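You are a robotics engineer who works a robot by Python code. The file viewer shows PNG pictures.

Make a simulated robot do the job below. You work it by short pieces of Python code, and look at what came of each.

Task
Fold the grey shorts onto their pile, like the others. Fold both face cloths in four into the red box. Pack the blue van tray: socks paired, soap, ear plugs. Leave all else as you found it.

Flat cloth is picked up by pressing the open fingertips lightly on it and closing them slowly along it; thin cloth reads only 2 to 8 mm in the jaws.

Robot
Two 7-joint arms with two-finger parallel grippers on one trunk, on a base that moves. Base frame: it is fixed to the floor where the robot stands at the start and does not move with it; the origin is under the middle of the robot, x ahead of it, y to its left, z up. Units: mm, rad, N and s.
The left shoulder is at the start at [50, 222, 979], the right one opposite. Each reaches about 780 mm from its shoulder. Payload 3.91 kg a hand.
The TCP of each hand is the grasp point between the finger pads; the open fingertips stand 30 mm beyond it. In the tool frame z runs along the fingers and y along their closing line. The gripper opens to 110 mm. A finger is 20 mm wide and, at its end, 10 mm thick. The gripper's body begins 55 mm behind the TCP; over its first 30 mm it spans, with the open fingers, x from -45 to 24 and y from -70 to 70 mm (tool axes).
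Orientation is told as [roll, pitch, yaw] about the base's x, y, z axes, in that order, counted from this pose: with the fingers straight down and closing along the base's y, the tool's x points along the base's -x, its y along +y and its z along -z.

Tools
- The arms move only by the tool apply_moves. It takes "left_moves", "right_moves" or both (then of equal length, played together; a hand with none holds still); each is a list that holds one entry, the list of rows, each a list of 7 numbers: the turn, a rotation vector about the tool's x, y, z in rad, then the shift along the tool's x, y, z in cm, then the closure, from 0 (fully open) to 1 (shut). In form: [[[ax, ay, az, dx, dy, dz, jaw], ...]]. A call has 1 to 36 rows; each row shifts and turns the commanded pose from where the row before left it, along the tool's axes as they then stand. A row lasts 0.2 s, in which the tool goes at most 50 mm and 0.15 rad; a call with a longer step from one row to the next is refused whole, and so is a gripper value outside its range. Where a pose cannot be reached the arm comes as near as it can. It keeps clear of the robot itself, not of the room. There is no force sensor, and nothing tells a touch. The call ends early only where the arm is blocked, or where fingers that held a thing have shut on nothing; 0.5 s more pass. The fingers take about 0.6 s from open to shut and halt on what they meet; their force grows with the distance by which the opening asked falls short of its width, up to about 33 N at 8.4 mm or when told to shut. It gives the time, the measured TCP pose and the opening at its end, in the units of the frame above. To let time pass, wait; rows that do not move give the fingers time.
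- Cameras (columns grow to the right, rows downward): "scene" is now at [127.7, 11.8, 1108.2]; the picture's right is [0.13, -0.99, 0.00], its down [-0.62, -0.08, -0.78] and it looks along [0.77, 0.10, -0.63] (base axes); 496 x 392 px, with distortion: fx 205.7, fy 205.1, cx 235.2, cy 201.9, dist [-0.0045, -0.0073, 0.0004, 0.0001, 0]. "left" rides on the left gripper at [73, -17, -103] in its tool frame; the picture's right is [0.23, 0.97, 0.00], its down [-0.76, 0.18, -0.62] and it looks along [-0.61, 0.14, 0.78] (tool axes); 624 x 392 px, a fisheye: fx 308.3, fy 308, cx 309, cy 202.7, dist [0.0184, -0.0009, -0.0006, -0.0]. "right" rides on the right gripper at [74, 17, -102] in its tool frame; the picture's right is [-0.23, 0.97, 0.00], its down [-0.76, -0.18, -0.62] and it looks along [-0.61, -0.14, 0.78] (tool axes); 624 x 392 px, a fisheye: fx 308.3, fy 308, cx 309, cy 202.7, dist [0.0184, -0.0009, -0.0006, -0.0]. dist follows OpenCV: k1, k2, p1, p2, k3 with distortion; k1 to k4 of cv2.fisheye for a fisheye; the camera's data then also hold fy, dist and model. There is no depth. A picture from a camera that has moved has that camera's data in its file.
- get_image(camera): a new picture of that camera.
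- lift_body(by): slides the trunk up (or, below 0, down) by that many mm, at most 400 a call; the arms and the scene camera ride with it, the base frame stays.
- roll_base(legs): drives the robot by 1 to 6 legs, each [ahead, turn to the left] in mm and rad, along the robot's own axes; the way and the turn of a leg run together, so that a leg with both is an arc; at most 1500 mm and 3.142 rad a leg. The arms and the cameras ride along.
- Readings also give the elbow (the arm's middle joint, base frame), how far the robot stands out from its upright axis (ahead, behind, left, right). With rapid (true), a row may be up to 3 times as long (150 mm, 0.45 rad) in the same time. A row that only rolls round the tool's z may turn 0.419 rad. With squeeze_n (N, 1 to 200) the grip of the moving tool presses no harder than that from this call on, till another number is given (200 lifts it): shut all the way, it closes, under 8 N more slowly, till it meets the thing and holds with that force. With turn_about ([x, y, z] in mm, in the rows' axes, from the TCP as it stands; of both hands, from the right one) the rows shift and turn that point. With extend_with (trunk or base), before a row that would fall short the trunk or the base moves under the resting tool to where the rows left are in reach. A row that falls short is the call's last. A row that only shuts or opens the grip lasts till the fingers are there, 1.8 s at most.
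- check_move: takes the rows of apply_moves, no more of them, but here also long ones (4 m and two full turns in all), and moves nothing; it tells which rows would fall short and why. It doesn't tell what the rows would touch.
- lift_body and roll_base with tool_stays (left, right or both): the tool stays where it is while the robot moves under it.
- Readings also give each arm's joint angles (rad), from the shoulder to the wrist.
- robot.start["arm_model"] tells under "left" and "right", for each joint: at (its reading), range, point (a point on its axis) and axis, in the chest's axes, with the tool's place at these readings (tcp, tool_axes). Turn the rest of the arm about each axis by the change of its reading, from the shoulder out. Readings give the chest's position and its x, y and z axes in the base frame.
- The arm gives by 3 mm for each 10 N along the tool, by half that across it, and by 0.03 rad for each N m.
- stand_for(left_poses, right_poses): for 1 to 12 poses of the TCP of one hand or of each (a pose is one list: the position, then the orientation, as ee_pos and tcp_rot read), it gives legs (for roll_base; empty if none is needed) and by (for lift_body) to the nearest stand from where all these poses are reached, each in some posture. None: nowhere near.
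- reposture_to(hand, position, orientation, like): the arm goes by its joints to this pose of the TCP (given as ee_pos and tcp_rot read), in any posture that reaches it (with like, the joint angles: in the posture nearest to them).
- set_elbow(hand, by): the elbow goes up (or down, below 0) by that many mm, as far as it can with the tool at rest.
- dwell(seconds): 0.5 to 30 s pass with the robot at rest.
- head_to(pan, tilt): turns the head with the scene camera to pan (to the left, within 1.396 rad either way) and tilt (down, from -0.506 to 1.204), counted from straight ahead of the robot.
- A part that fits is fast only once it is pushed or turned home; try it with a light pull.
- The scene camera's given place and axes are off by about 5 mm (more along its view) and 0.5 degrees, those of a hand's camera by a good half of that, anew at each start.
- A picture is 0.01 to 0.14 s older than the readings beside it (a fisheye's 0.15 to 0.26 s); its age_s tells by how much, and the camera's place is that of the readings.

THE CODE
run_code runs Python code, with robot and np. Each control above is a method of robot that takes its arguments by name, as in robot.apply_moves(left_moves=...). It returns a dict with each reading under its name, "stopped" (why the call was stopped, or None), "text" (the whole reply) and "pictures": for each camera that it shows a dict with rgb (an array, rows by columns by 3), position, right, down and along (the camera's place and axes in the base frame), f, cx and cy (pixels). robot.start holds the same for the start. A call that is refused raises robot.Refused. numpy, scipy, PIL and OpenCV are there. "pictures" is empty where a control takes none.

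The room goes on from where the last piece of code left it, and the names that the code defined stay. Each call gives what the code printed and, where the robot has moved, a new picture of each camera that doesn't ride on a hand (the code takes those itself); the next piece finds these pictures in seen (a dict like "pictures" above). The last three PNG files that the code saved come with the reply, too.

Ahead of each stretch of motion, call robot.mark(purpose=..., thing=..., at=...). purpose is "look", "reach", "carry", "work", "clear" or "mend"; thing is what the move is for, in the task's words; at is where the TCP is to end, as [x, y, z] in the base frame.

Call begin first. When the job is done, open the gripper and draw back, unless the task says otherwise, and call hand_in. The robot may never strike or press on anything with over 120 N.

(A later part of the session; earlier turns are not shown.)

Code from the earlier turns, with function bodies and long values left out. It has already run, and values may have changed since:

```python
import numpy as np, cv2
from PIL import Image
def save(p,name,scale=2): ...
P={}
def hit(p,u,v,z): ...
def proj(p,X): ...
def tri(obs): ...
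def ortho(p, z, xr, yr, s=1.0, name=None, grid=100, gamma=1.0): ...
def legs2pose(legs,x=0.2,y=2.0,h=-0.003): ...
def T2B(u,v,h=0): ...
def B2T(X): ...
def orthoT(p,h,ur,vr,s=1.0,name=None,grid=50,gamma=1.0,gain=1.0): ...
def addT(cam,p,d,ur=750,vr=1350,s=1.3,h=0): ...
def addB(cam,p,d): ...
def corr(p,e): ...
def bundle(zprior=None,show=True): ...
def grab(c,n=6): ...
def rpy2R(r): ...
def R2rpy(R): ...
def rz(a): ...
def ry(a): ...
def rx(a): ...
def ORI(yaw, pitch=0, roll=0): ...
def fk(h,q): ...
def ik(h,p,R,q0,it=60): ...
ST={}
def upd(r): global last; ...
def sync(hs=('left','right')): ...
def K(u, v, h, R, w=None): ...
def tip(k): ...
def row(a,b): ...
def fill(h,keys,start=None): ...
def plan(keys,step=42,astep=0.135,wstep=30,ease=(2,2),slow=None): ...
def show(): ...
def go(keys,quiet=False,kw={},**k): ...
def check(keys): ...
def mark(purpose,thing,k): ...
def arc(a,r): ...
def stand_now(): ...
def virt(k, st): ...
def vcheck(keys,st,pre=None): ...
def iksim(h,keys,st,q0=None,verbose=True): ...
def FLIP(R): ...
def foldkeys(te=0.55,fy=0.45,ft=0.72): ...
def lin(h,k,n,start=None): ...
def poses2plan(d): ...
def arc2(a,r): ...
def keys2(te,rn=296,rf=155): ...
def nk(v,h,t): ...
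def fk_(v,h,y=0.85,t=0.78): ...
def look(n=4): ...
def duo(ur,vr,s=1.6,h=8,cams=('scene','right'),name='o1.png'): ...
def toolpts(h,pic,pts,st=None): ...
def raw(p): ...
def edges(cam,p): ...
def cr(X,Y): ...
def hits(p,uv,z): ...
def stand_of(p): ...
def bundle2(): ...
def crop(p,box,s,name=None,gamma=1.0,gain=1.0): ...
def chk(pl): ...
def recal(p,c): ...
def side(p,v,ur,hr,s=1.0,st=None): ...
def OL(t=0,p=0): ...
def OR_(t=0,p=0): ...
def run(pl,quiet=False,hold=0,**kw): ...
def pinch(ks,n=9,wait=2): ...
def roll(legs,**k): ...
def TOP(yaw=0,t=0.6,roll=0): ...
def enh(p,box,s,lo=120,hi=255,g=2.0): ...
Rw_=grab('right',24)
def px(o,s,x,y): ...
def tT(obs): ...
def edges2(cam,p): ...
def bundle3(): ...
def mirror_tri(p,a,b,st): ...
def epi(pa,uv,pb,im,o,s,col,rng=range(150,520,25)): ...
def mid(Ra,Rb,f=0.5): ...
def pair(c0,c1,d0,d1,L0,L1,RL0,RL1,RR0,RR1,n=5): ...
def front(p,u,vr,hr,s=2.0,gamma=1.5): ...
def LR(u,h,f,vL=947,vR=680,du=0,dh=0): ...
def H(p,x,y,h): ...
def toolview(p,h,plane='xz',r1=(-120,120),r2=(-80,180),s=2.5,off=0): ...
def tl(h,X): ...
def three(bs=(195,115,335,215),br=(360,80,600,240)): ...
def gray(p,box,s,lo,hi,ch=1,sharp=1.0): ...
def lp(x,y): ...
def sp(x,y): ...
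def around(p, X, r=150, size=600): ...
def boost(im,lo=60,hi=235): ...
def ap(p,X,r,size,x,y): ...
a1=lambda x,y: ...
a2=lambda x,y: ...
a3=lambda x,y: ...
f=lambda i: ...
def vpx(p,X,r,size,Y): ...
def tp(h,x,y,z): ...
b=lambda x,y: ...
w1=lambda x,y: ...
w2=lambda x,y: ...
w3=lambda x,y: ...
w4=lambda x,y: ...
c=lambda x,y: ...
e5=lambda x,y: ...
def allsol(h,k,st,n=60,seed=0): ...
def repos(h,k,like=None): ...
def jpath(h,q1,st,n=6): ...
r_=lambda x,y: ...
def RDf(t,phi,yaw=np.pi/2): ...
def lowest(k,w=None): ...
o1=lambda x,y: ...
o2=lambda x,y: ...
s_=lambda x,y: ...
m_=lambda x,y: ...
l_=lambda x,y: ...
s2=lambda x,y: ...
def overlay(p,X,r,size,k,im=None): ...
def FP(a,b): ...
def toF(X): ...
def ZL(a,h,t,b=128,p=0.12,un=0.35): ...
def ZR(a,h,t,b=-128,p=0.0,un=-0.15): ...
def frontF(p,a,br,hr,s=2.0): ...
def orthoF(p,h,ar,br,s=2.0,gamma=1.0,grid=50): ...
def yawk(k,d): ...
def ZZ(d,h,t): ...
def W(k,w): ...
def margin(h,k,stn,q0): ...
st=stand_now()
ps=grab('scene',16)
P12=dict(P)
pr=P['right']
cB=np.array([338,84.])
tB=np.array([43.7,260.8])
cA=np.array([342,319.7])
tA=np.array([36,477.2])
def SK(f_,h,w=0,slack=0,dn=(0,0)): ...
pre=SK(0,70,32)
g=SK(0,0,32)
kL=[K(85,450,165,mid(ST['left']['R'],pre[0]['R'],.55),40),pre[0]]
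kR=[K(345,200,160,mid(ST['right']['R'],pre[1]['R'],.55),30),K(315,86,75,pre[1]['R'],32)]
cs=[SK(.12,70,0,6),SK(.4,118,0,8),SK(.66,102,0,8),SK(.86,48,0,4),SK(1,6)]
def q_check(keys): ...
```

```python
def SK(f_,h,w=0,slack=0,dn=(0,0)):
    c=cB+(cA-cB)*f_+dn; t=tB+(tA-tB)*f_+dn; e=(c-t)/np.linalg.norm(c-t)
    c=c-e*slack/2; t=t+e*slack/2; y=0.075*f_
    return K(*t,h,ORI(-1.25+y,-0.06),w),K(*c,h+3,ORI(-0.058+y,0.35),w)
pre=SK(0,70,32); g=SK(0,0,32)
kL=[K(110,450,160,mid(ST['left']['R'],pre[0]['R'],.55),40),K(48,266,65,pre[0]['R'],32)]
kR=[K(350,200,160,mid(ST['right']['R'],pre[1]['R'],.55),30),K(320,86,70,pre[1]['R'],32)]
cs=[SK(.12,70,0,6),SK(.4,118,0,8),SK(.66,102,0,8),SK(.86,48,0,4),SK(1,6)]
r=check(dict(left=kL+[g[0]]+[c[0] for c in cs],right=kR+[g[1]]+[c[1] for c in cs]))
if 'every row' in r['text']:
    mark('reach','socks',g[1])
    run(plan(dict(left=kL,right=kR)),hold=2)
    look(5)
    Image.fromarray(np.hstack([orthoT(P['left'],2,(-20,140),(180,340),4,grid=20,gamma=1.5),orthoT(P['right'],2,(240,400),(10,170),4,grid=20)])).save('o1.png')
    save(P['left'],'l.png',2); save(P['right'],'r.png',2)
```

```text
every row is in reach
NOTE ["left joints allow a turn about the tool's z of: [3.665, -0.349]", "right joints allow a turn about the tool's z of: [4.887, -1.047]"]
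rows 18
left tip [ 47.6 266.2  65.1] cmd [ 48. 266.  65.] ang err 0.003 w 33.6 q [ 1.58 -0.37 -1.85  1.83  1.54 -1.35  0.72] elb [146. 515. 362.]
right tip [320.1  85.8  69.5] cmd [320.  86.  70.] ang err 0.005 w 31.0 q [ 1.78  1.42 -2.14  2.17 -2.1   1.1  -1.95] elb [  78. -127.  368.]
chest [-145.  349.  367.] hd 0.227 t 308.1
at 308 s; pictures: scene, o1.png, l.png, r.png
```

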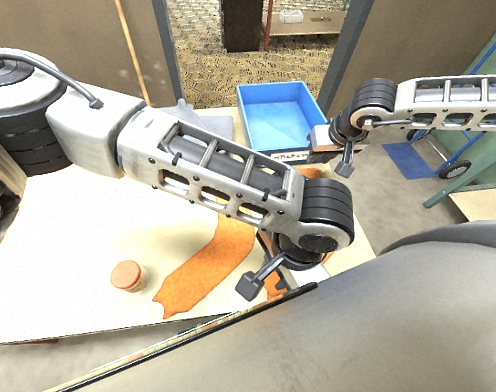

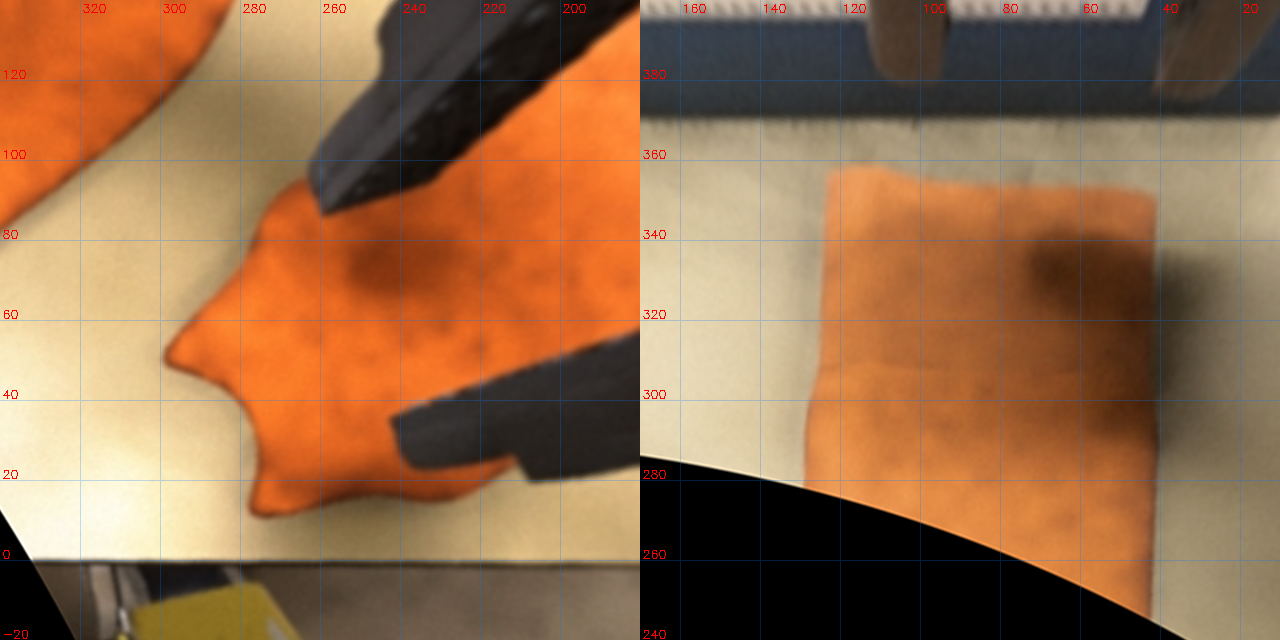

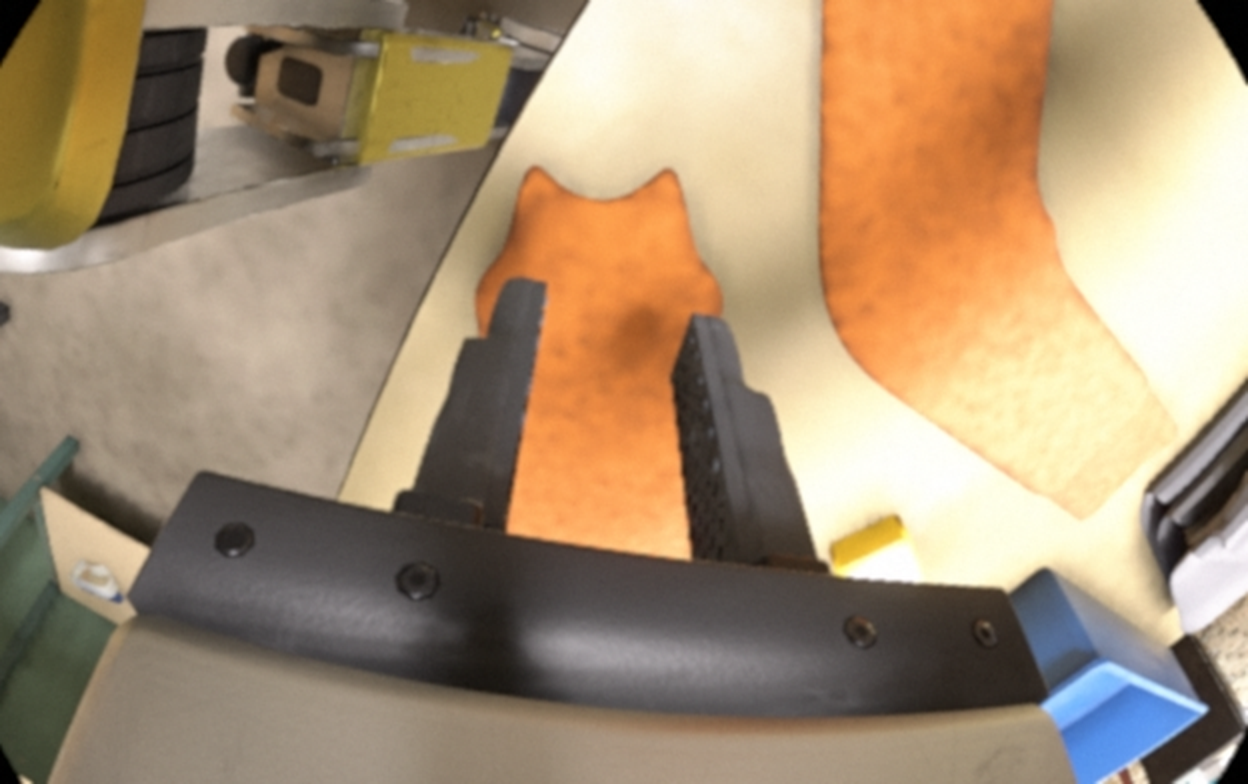

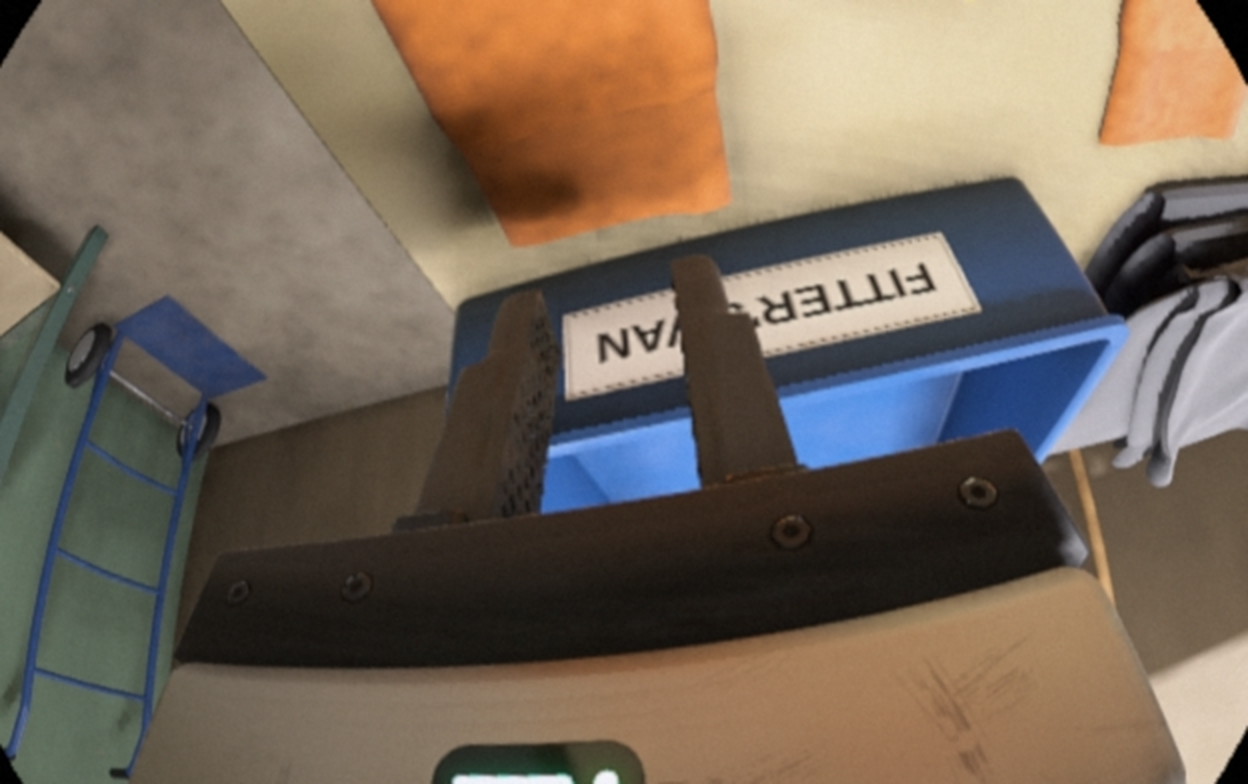

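```python
tB=np.array([44,262.]); tA=np.array([36,478.4])
g0=SK(0,16,32); g=SK(0,0.5,32)
run(plan(dict(left=[g0[0],g[0]],right=[g0[1],g[1]]),slow=[1,3]),hold=2)
```

```text
NOTE ["left joints allow a turn about the tool's z of: [3.665, -0.175]", "right joints allow a turn about the tool's z of: [4.887, -1.222]"]
rows 7
left tip [ 44.2 261.9   1.9] cmd [ 44.  262.    0.5] ang err 0.006 w 32.6 q [ 1.24 -0.34 -1.9   1.75  1.26 -1.46  0.68] elb [132. 522. 272.]
right tip [337.9  84.4   4.9] cmd [338.   84.    3.5] ang err 0.004 w 31.0 q [ 1.59  1.3  -2.15  2.   -2.21  0.92 -1.87] elb [ 112. -110.  356.]
chest [-145.  349.  366.] hd 0.227 t 310.0
at 310 s; pictures: scene
```

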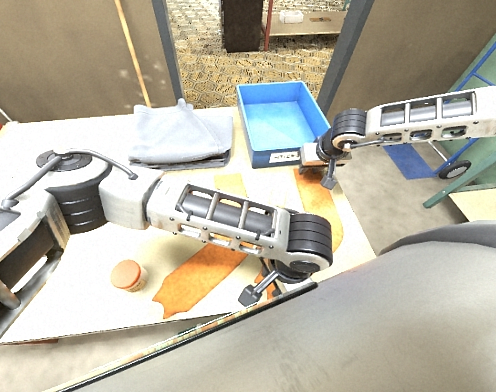

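```python
g=SK(0,-0.7,0)
pinch(dict(left=g[0],right=g[1]),n=7)
look(4)
Image.fromarray(np.hstack([enh(P['left'],(200,40,420,260),3,0,255,1),enh(P['right'],(190,20,410,240),3,0,255,1)])).save('a.png')
```

```text
NOTE ["left joints allow a turn about the tool's z of: [3.665, -0.175]", "right joints allow a turn about the tool's z of: [4.887, -1.222]"]
rows 9
left tip [ 44.4 261.5   2. ] cmd [ 44.  262.   -0.7] ang err 0.003 w 3.5 q [ 1.24 -0.34 -1.9   1.74  1.26 -1.46  0.68] elb [132. 522. 271.]
right tip [338.5  84.6   4.9] cmd [338.   84.    2.3] ang err 0.007 w 3.2 q [ 1.58  1.3  -2.15  2.   -2.21  0.91 -1.88] elb [ 111. -110.  356.]
chest [-145.  349.  366.] hd 0.227 t 313.5
at 314 s; pictures: scene, a.png
```

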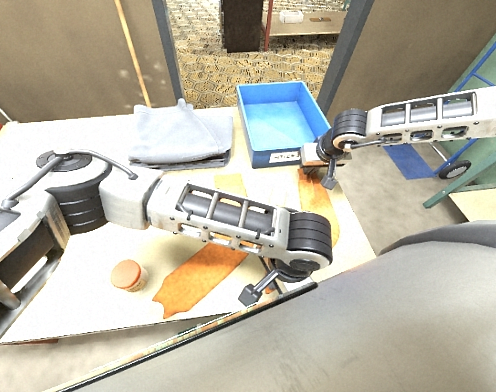

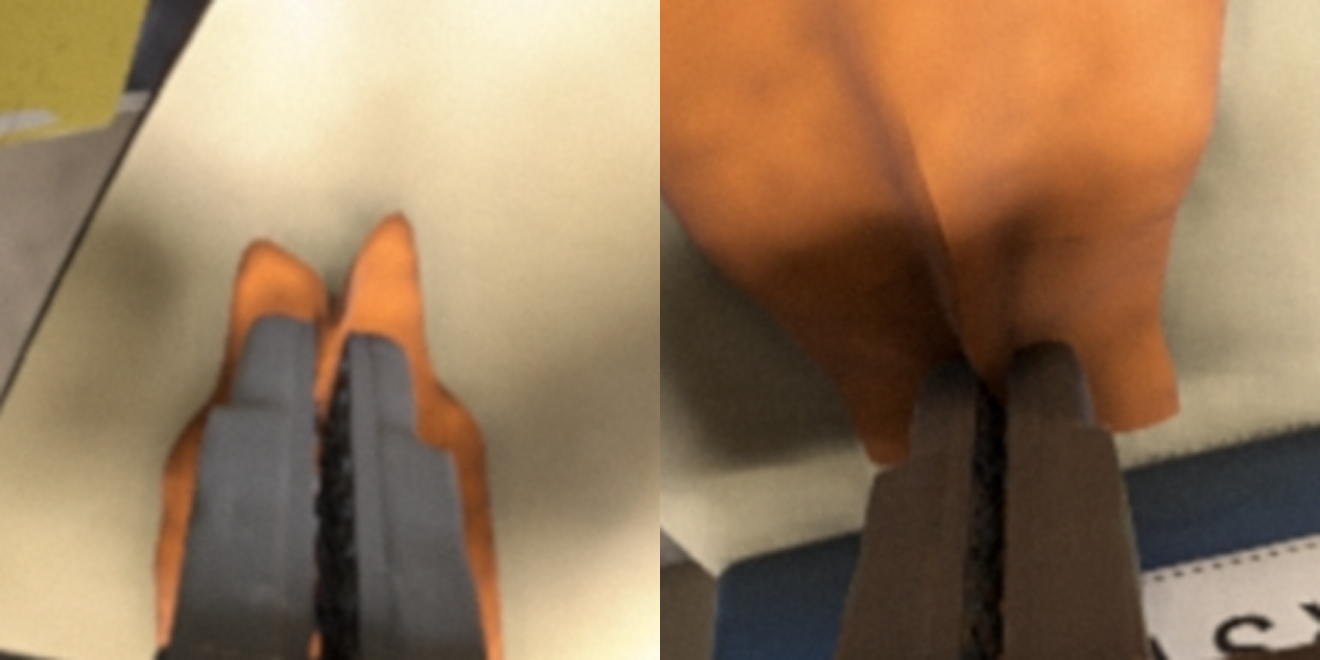

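```python
cs=[SK(.06,60,0,2),SK(.3,120,0,4),SK(.58,118,0,4)]
r=check(dict(left=[c[0] for c in cs],right=[c[1] for c in cs]))
mark('carry','socks',SK(1,6)[1])
run(plan(dict(left=[c[0] for c in cs],right=[c[1] for c in cs]),step=26),hold=2)
look(4)
save(P['scene'],'s.png',2); save(P['left'],'l.png',2); save(P['right'],'r.png',2)
```

```text
every row is in reach
NOTE ["left joints allow a turn about the tool's z of: [3.665, -2.269]", "right joints allow a turn about the tool's z of: [4.712, -1.396]"]
rows 13
left tip [ 41.3 386.7 118.2] cmd [ 41.1 386.5 118. ] ang err 0.006 w 3.5 q [ 1.43  0.08 -1.6   2.28  1.48 -1.67  0.77] elb [141. 647. 323.]
right tip [338.7 221.5 121.1] cmd [338.6 221.7 121. ] ang err 0.004 w 3.2 q [ 1.78  0.97 -1.95  2.12 -1.94  1.28 -1.68] elb [182. -45. 395.]
chest [-145.  349.  366.] hd 0.227 t 316.4
at 317 s; pictures: scene, s.png, l.png, r.png
```

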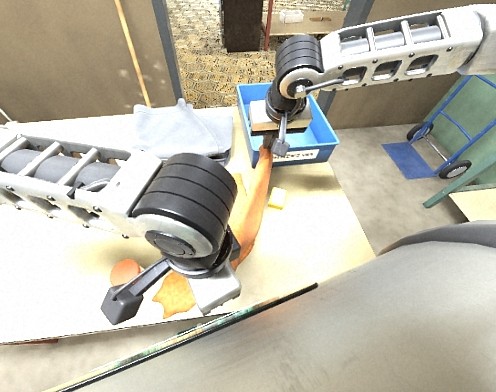

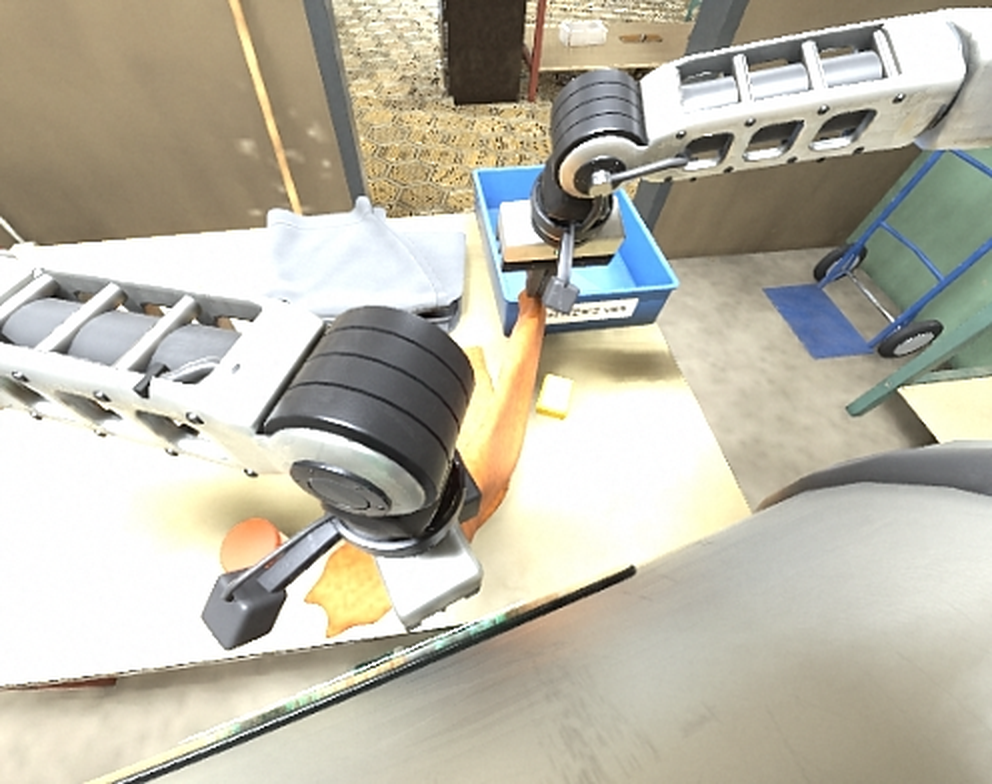

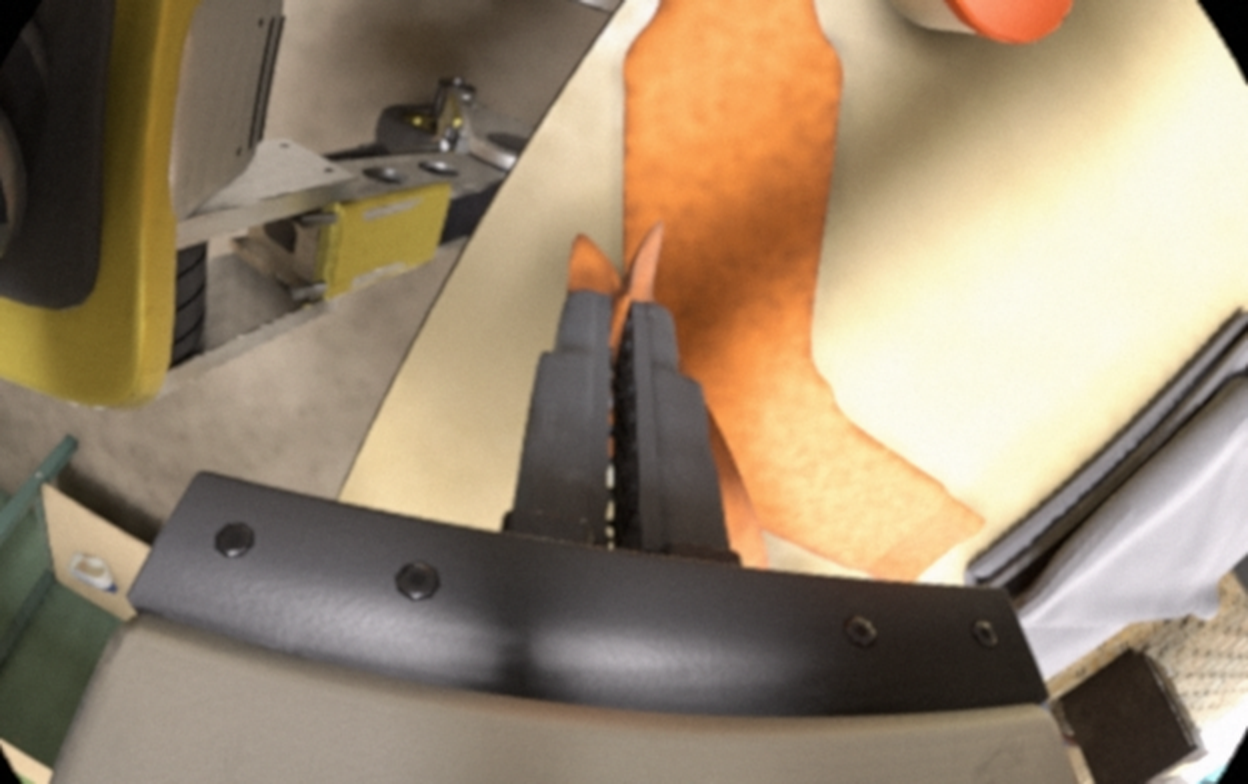

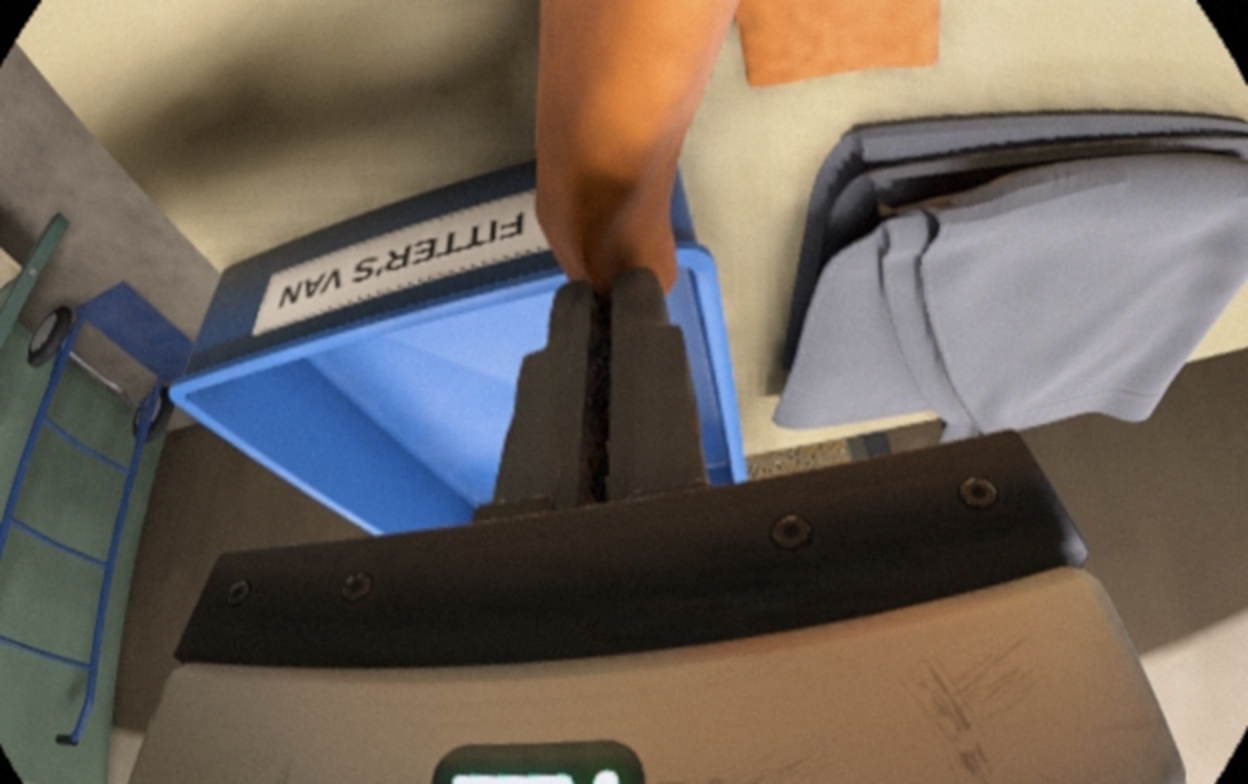

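```python
ps=grab('scene',10)
i1=orthoT(ps,2,(40,400),(150,400),2.4,gamma=1.6); i2=orthoT(P12['scene'],2,(40,400),(150,400),2.4,gamma=2.2)
Image.fromarray(np.hstack([i1,i2])).save('o1.png')
```

```text
at 317 s; pictures: o1.png
```

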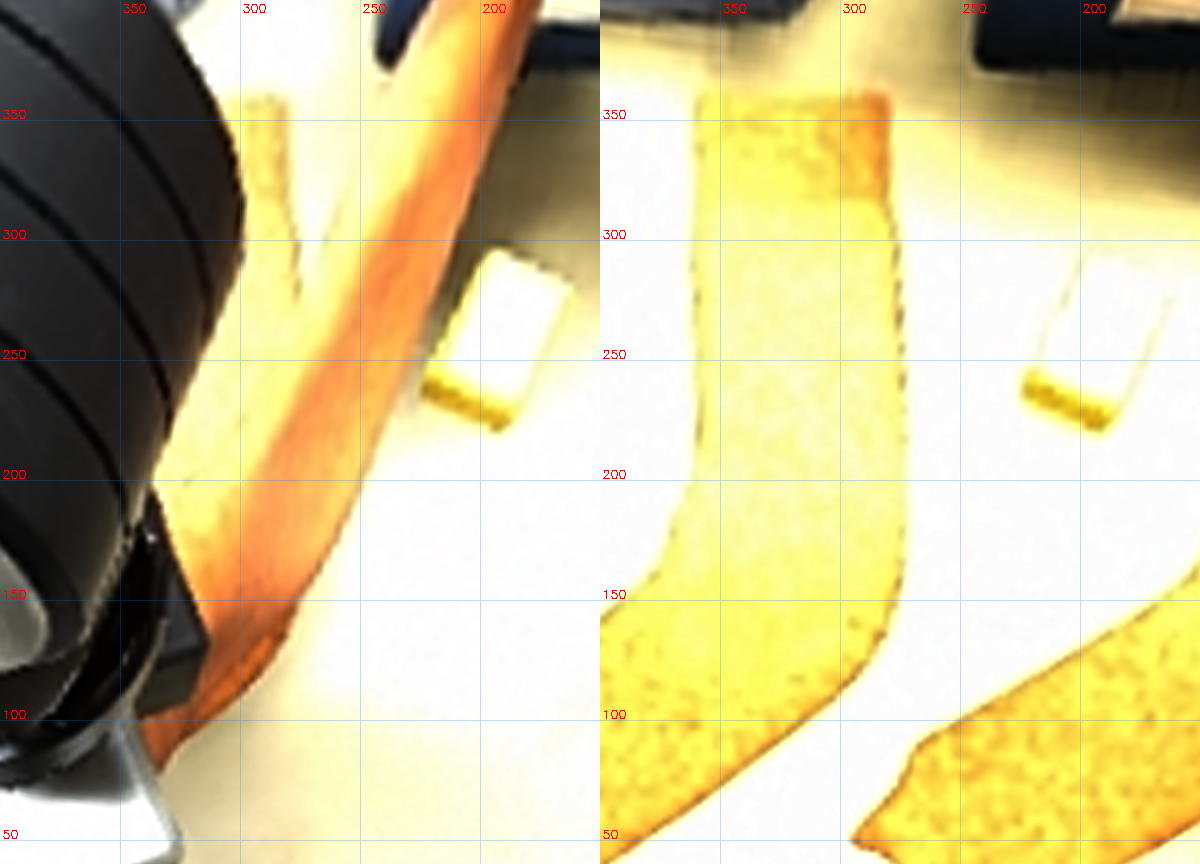

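```python
cs=[SK(.64,94,0,4),SK(.83,48,0,2),SK(1,7,0,0)]
r=check(dict(left=[c[0] for c in cs],right=[c[1] for c in cs]))
run(plan(dict(left=[c[0] for c in cs],right=[c[1] for c in cs]),step=20),hold=2)
look(4)
Image.fromarray(np.hstack([orthoT(P[c],3,(-20,400),(230,560),1.6,gamma=1.5) for c in ('scene','left','right')])).save('o1.png'); save(P['left'],'l.png',2); save(P['right'],'r.png',2)
```

```text
every row is in reach
NOTE ["left joints allow a turn about the tool's z of: [4.189, -2.793]", "right joints allow a turn about the tool's z of: [5.236, -1.745]"]
rows 12
left tip [ 36.4 478.8   7.1] cmd [ 36.  478.4   7. ] ang err 0.002 w 3.5 q [ 1.27  0.46 -1.96  2.36  1.04 -1.46  0.6 ] elb [ 82. 746. 282.]
right tip [341.9 319.8   9.7] cmd [342.  319.7  10. ] ang err 0.005 w 3.2 q [ 1.48  0.57 -1.99  1.83 -2.16  1.15 -1.46] elb [238.  58. 339.]
chest [-145.  349.  370.] hd 0.227 t 319.3
at 319 s; pictures: scene, o1.png, l.png, r.png
```

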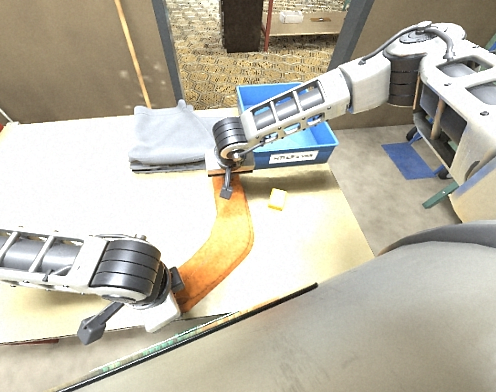

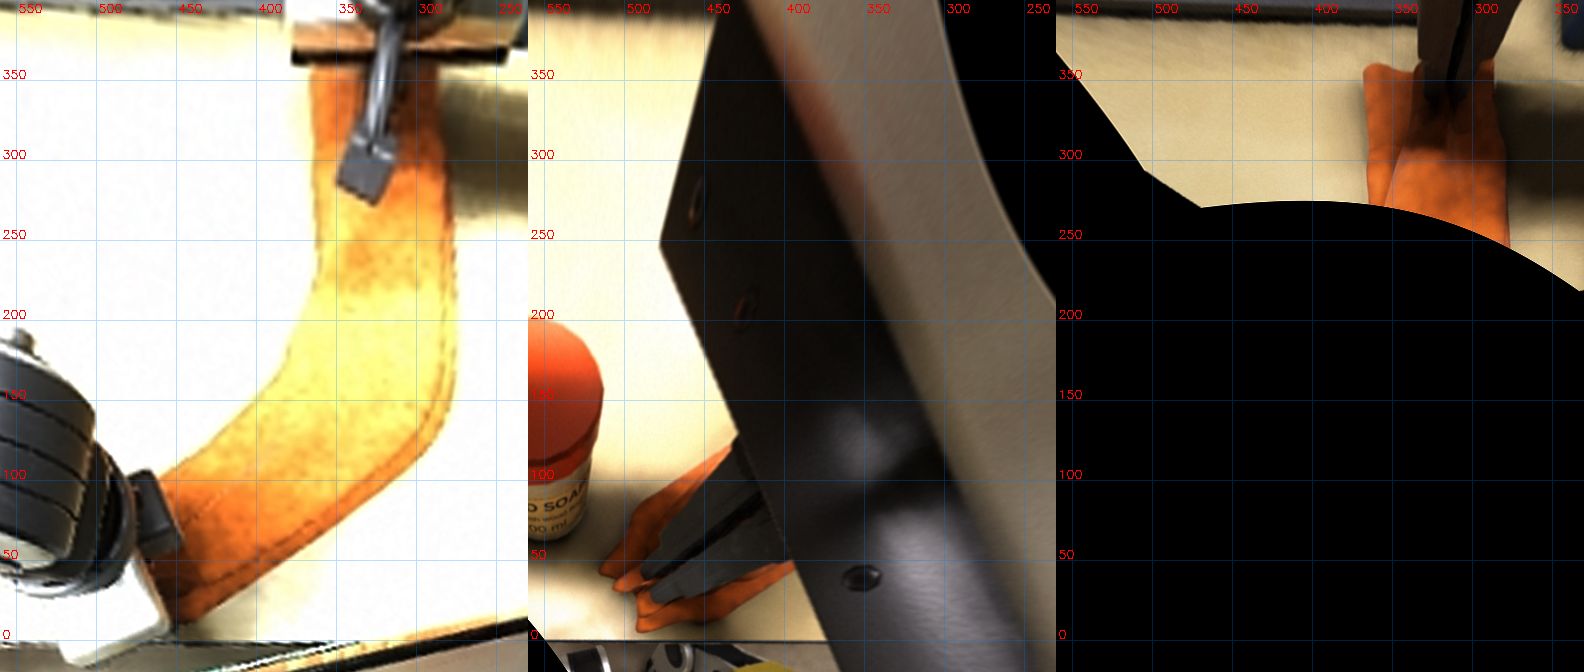

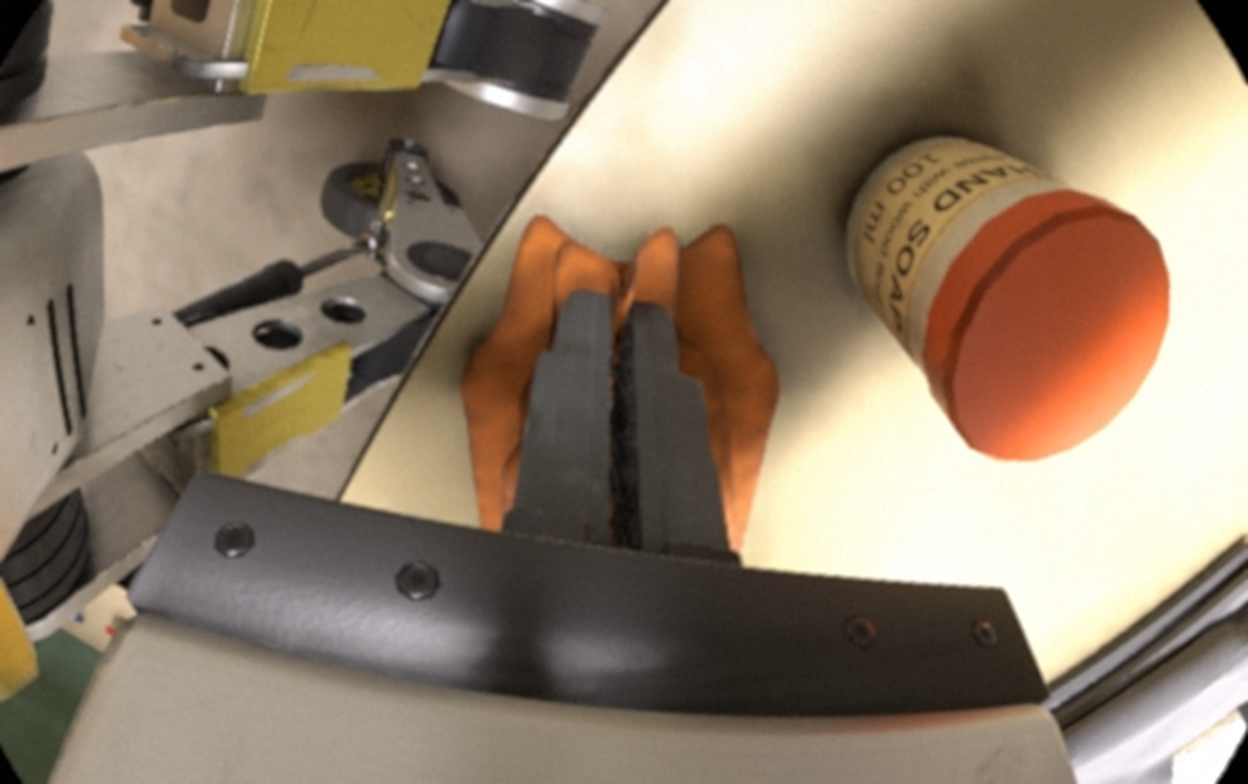

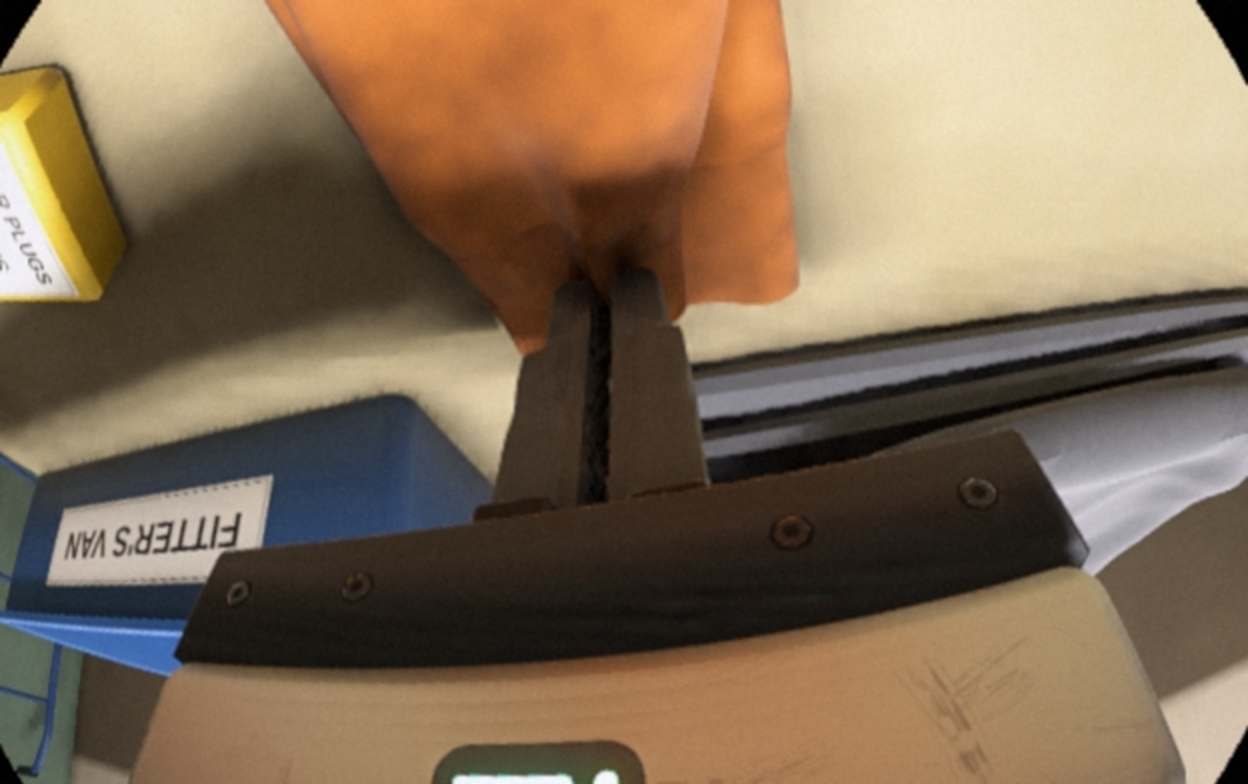

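```python
Y1=ORI(-np.pi/2-0.473); hp=np.array([146,334.])
e=SK(1,7.5,34); e=(e[0],K(342,327,10.5,e[1]['R'],34))
kL=[K(40,480,50,e[0]['R'],36),K(70,560,140,mid(e[0]['R'],ORI(0,.2),.4),40),K(130,730,200,ORI(0,.2),50)]
kR=[K(332,327,50,e[1]['R'],36),K(250,332,95,mid(e[1]['R'],Y1,.5),46),K(*hp,65,Y1,52)]
iksim('left',[e[0]]+kL,st); iksim('right',[e[1]]+kR+[K(*hp,2,Y1)],st)
r=check(dict(left=[e[0]]+kL,right=[e[1]]+kR))
if 'every row' in r['text']:
    mark('clear','socks',kL[-1])
    run(plan(dict(left=[e[0]],right=[e[1]]),wstep=10),quiet=True)
    mark('reach','socks',K(*hp,2,Y1))
    run(plan(dict(left=kL,right=kR),slow=[1.5,1,1]),hold=2)
    look(4)
    Image.fromarray(np.hstack([orthoT(P[c],3,(-20,400),(230,560),1.6,gamma=1.5) for c in ('scene','right')])).save('o1.png')
```

```text
l [ 36. 478.   8.] err 0 0.00 [ 1.28  0.45 -1.95  2.37  1.05 -1.47  0.6 ] reach 258 elb [ 83. 747. 280.] wr [ 41. 466. 227.]
l [ 40. 480.  50.] err 0 0.00 [ 1.37  0.47 -1.85  2.43  1.2  -1.52  0.61] reach 240 elb [ 88. 751. 305.] wr [ 45. 468. 270.]
l [ 70. 560. 140.] err 15 0.03 [ 1.39  0.9  -1.42  2.49  1.48 -1.66  0.66] reach 225 elb [ -2. 836. 333.] wr [ 78. 560. 359.]
l [130. 730. 200.] err 0 0.00 [ 1.37  1.45 -1.16  2.27  1.57 -1.58  0.59] reach 283 elb [-158.  875.  363.] wr [ 86. 730. 416.]
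r [342. 327.  10.] err 0 0.00 [ 1.49  0.56 -1.98  1.82 -2.14  1.17 -1.46] reach 391 elb [240.  65. 338.] wr [266. 326. 217.]
r [332. 327.  50.] err 0 0.00 [ 1.57  0.59 -1.95  1.92 -2.08  1.24 -1.45] reach 370 elb [239.  56. 359.] wr [257. 326. 257.]
r [250. 332.  95.] err 0 0.00 [ 1.54  0.54 -1.73  2.06 -1.84  1.55 -0.36] reach 337 elb [243.  70. 354.] wr [212. 353. 311.]
r [146. 334.  65.] err 0 0.00 [ 1.33  0.57 -1.67  2.27 -1.87  1.53  0.85] reach 282 elb [233.  59. 302.] wr [146. 334. 285.]
r [146. 334.   2.] err 0 0.00 [ 1.21  0.56 -1.78  2.18 -2.05  1.43  0.81] reach 307 elb [224.  60. 271.] wr [146. 334. 222.]
left hand would fall short: row 3, 4 (row 3: joint 4 at its end (1 is at the shoulder); short by 77.0 mm and 0.297 rad; another posture of the arm reaches the last pose; with extend_with the robot looks for a place from which the rows are in reach)
at 319 s; pictures: scene
```

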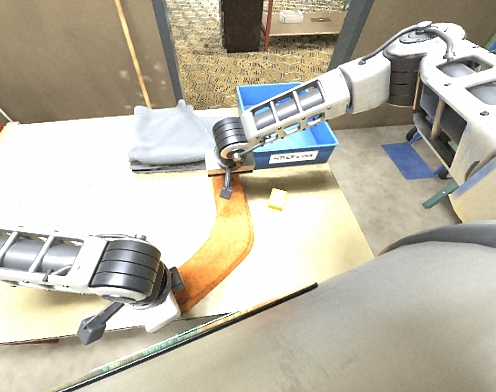

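```python
kL=[K(46,478,52,e[0]['R'],36),K(135,545,135,mid(e[0]['R'],ORI(-.5,.1),.4),40),K(190,740,200,ORI(-.5,.1),50)]
r=check(dict(left=[e[0]]+kL,right=[e[1]]+kR))
if 'every row' in r['text']:
    mark('clear','socks',kL[-1])
    run(plan(dict(left=[e[0]],right=[e[1]]),wstep=10),quiet=True)
    mark('reach','socks',K(*hp,2,Y1))
    run(plan(dict(left=kL,right=kR),slow=[1.5,1,1]),hold=2)
    look(4)
    Image.fromarray(np.hstack([orthoT(P[c],3,(-20,400),(230,560),1.6,gamma=1.5) for c in ('scene','right','left')])).save('o1.png')
```

```text
every row is in reach
NOTE ["left joints allow a turn about the tool's z of: [4.189, -2.793]", "right joints allow a turn about the tool's z of: [5.236, -1.745]"]
NOTE ["left joints allow a turn about the tool's z of: [2.967, -2.967]", "right joints allow a turn about the tool's z of: [2.269, -3.84]"]
rows 22
left tip [190.2 740.5 200.2] cmd [190. 740. 200.] ang err 0.002 w 49.0 q [ 1.66  1.22 -1.5   1.94  1.66 -1.6  -0.  ] elb [-89. 869. 379.]
right tip [146.1 333.6  65. ] cmd [146. 334.  65.] ang err 0.003 w 51.5 q [ 1.37  0.57 -1.71  2.27 -1.86  1.5   0.85] elb [235.  61. 312.]
chest [-145.  349.  367.] hd 0.227 t 325.3
at 325 s; pictures: scene, o1.png
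```

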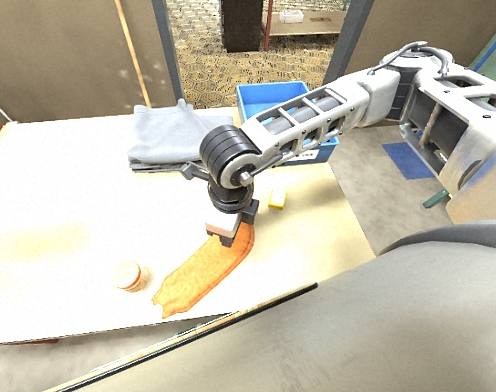

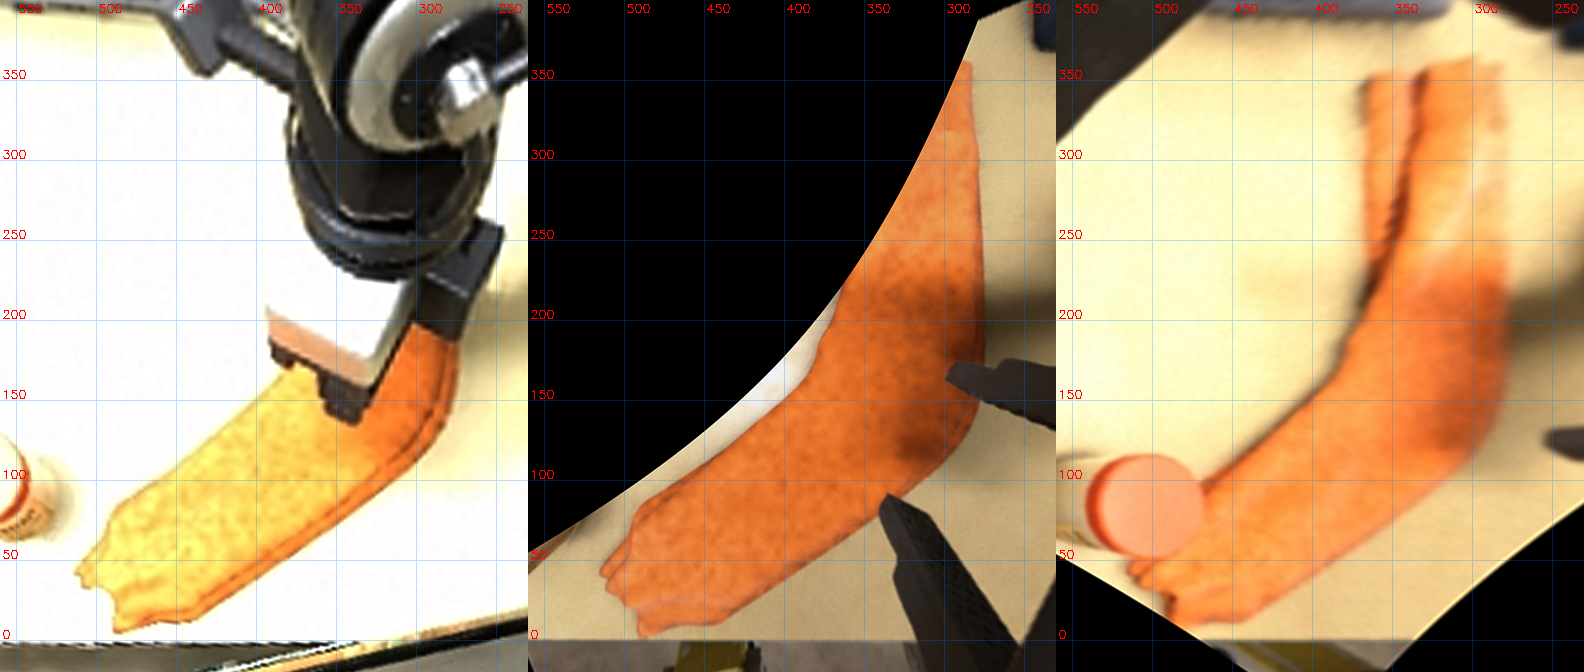

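```python
kp=K(147,336,1,Y1,50)
run(plan(dict(right=[K(147,336,18,Y1,50),kp]),slow=[1,3]),hold=1)
mark('work','socks',kp)
hh=tip(ST['right'])[2]
pinch(dict(right=K(147,336,min(1.5,hh-2.7),Y1,0)),n=8)
look(4)
save(P['right'],'r.png',2)
```

```text
NOTE ["right joints allow a turn about the tool's z of: [2.618, -4.189]"]
rows 6
left tip [189.7 739.9 200.3] cmd [190. 740. 200.] ang err 0.003 w 49.0 q [ 1.66  1.22 -1.5   1.94  1.66 -1.6   0.  ] elb [-89. 869. 379.]
right tip [146.9 336.2   3.3] cmd [147. 336.   1.] ang err 0.004 w 47.7 q [ 1.25  0.55 -1.81  2.17 -2.03  1.41  0.82] elb [228.  64. 278.]
chest [-145.  349.  367.] hd 0.227 t 326.7
NOTE ["right joints allow a turn about the tool's z of: [2.618, -4.189]"]
rows 10
left tip [189.7 739.9 200.7] cmd [190. 740. 200.] ang err 0.002 w 49.0 q [ 1.66  1.22 -1.5   1.94  1.66 -1.6   0.  ] elb [-89. 869. 379.]
right tip [147.  336.    3.5] cmd [147.  336.    0.6] ang err 0.005 w 8.3 q [ 1.25  0.55 -1.8   2.17 -2.03  1.41  0.82] elb [228.  64. 278.]
chest [-145.  349.  367.] hd 0.227 t 335.5
at 336 s; pictures: scene, r.png
```

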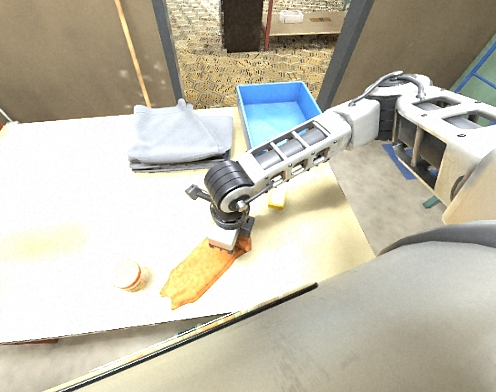

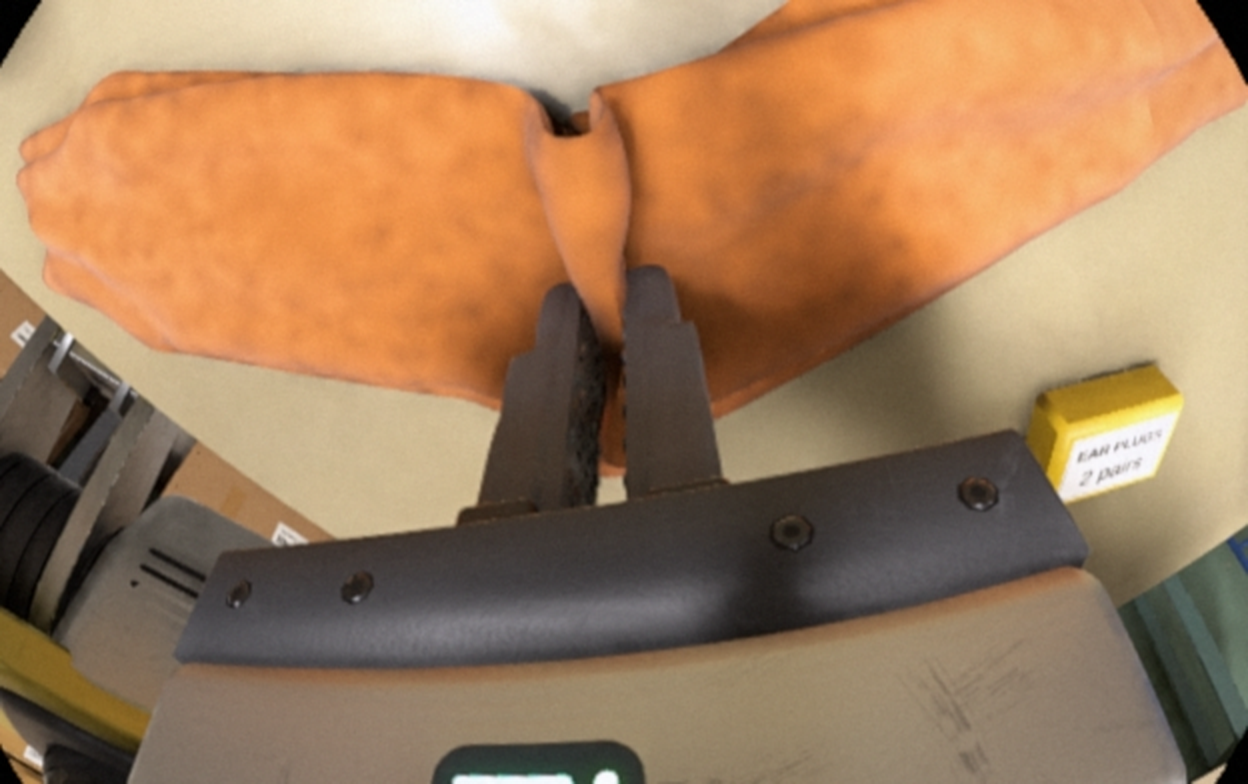

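```python
def trayclear(k,w=None):
    w=k['w'] if w is None else w; w=max(w,9)
    pts=[(x,s*(w/2+d),z) for x in(-10,10) for s in(-1,1) for z,d in((30,10),(5,15),(-25,18),(-55,22))]
    pts+=[(x,y,z) for x in np.linspace(-45,24,4) for y in np.linspace(-60,60,7) for z in(-55,-85,-115)]+[(x,y,z) for x in(50,75,100) for y in(-10,17,45) for z in(-85,-125)]
    X=np.array([B2T(k['p']+k['R']@np.array(p_,float)) for p_ in pts]); best=1e9
    for lo,hi in [((364,3,0),(371,248,82)),((690,3,0),(697,248,82)),((364,3,0),(697,9,82)),((364,241,0),(697,248,82))]:
        d=np.linalg.norm(np.maximum(0,np.maximum(np.array(lo)-X,X-np.array(hi))),axis=1).min(); best=min(best,d)
    return round(best)
h2=-np.pi/2
ks=[K(160,338,110,ORI(h2-.42,.12,0),0),K(235,300,240,ORI(h2-.1,.3,.1),0),K(335,190,240,ORI(h2+.15,.3,.25),0)]
k2=[K(470,160,185,ORI(h2+.3,.25,.4),0),K(600,150,98,ORI(h2+.47,.12,.5),0),K(594,150,38,ORI(h2+.47,.1,.5),0)]
iksim('right',ks+k2,st); r=check(dict(right=ks+k2)); print([trayclear(k,30) for k in k2])
if 'every row' in r['text']:
    mark('carry','socks',k2[-1])
    run(plan(dict(right=ks),step=32),hold=3)
    look(3); save(P['scene'],'s.png',2); save(P['left'],'l.png',2); save(P['right'],'r.png',2)
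```

```text
r [160. 338. 110.] err 0 0.00 [ 1.47  0.5  -1.61  2.17 -1.61  1.63  0.75] reach 310 elb [245.  83. 338.] wr [171. 362. 328.]
r [235. 300. 240.] err 0 0.00 [ 1.85  0.51 -1.6   1.97 -1.33  1.89  0.23] reach 357 elb [235.  79. 442.] wr [221. 367. 449.]
r [335. 190. 240.] err 0 0.00 [ 1.86  0.9  -1.65  2.02 -1.69  1.82 -0.39] reach 345 elb [191. -29. 422.] wr [274. 247. 444.]
r [470. 160. 185.] err 0 0.00 [ 1.71  0.94 -1.71  1.67 -1.94  1.39 -0.82] reach 423 elb [191. -35. 390.] wr [375. 188. 381.]
r [600. 150.  98.] err 0 0.00 [ 1.45  0.69 -1.63  0.89 -1.68  0.91 -1.54] reach 546 elb [227.  28. 336.] wr [495. 126. 290.]
r [594. 150.  38.] err 0 0.00 [ 1.33  0.66 -1.62  0.81 -1.66  0.79 -1.59] reach 554 elb [226.  36. 308.] wr [490. 122. 230.]
every row is in reach
[118, 73, 47]
NOTE ["right joints allow a turn about the tool's z of: [3.316, -2.618]"]
rows 18
left tip [189.9 739.9 200.6] cmd [190. 740. 200.] ang err 0.002 w 49.0 q [ 1.66  1.22 -1.5   1.94  1.66 -1.61  0.  ] elb [-89. 869. 379.]
right tip [335.3 189.7 239.2] cmd [335. 190. 240.] ang err 0.003 w 7.7 q [ 2.03  0.88 -1.85  2.02 -1.62  1.7  -0.38] elb [183. -27. 452.]
chest [-145.  349.  367.] hd 0.227 t 339.2
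at 340 s; pictures: scene, s.png, l.png, r.png
```

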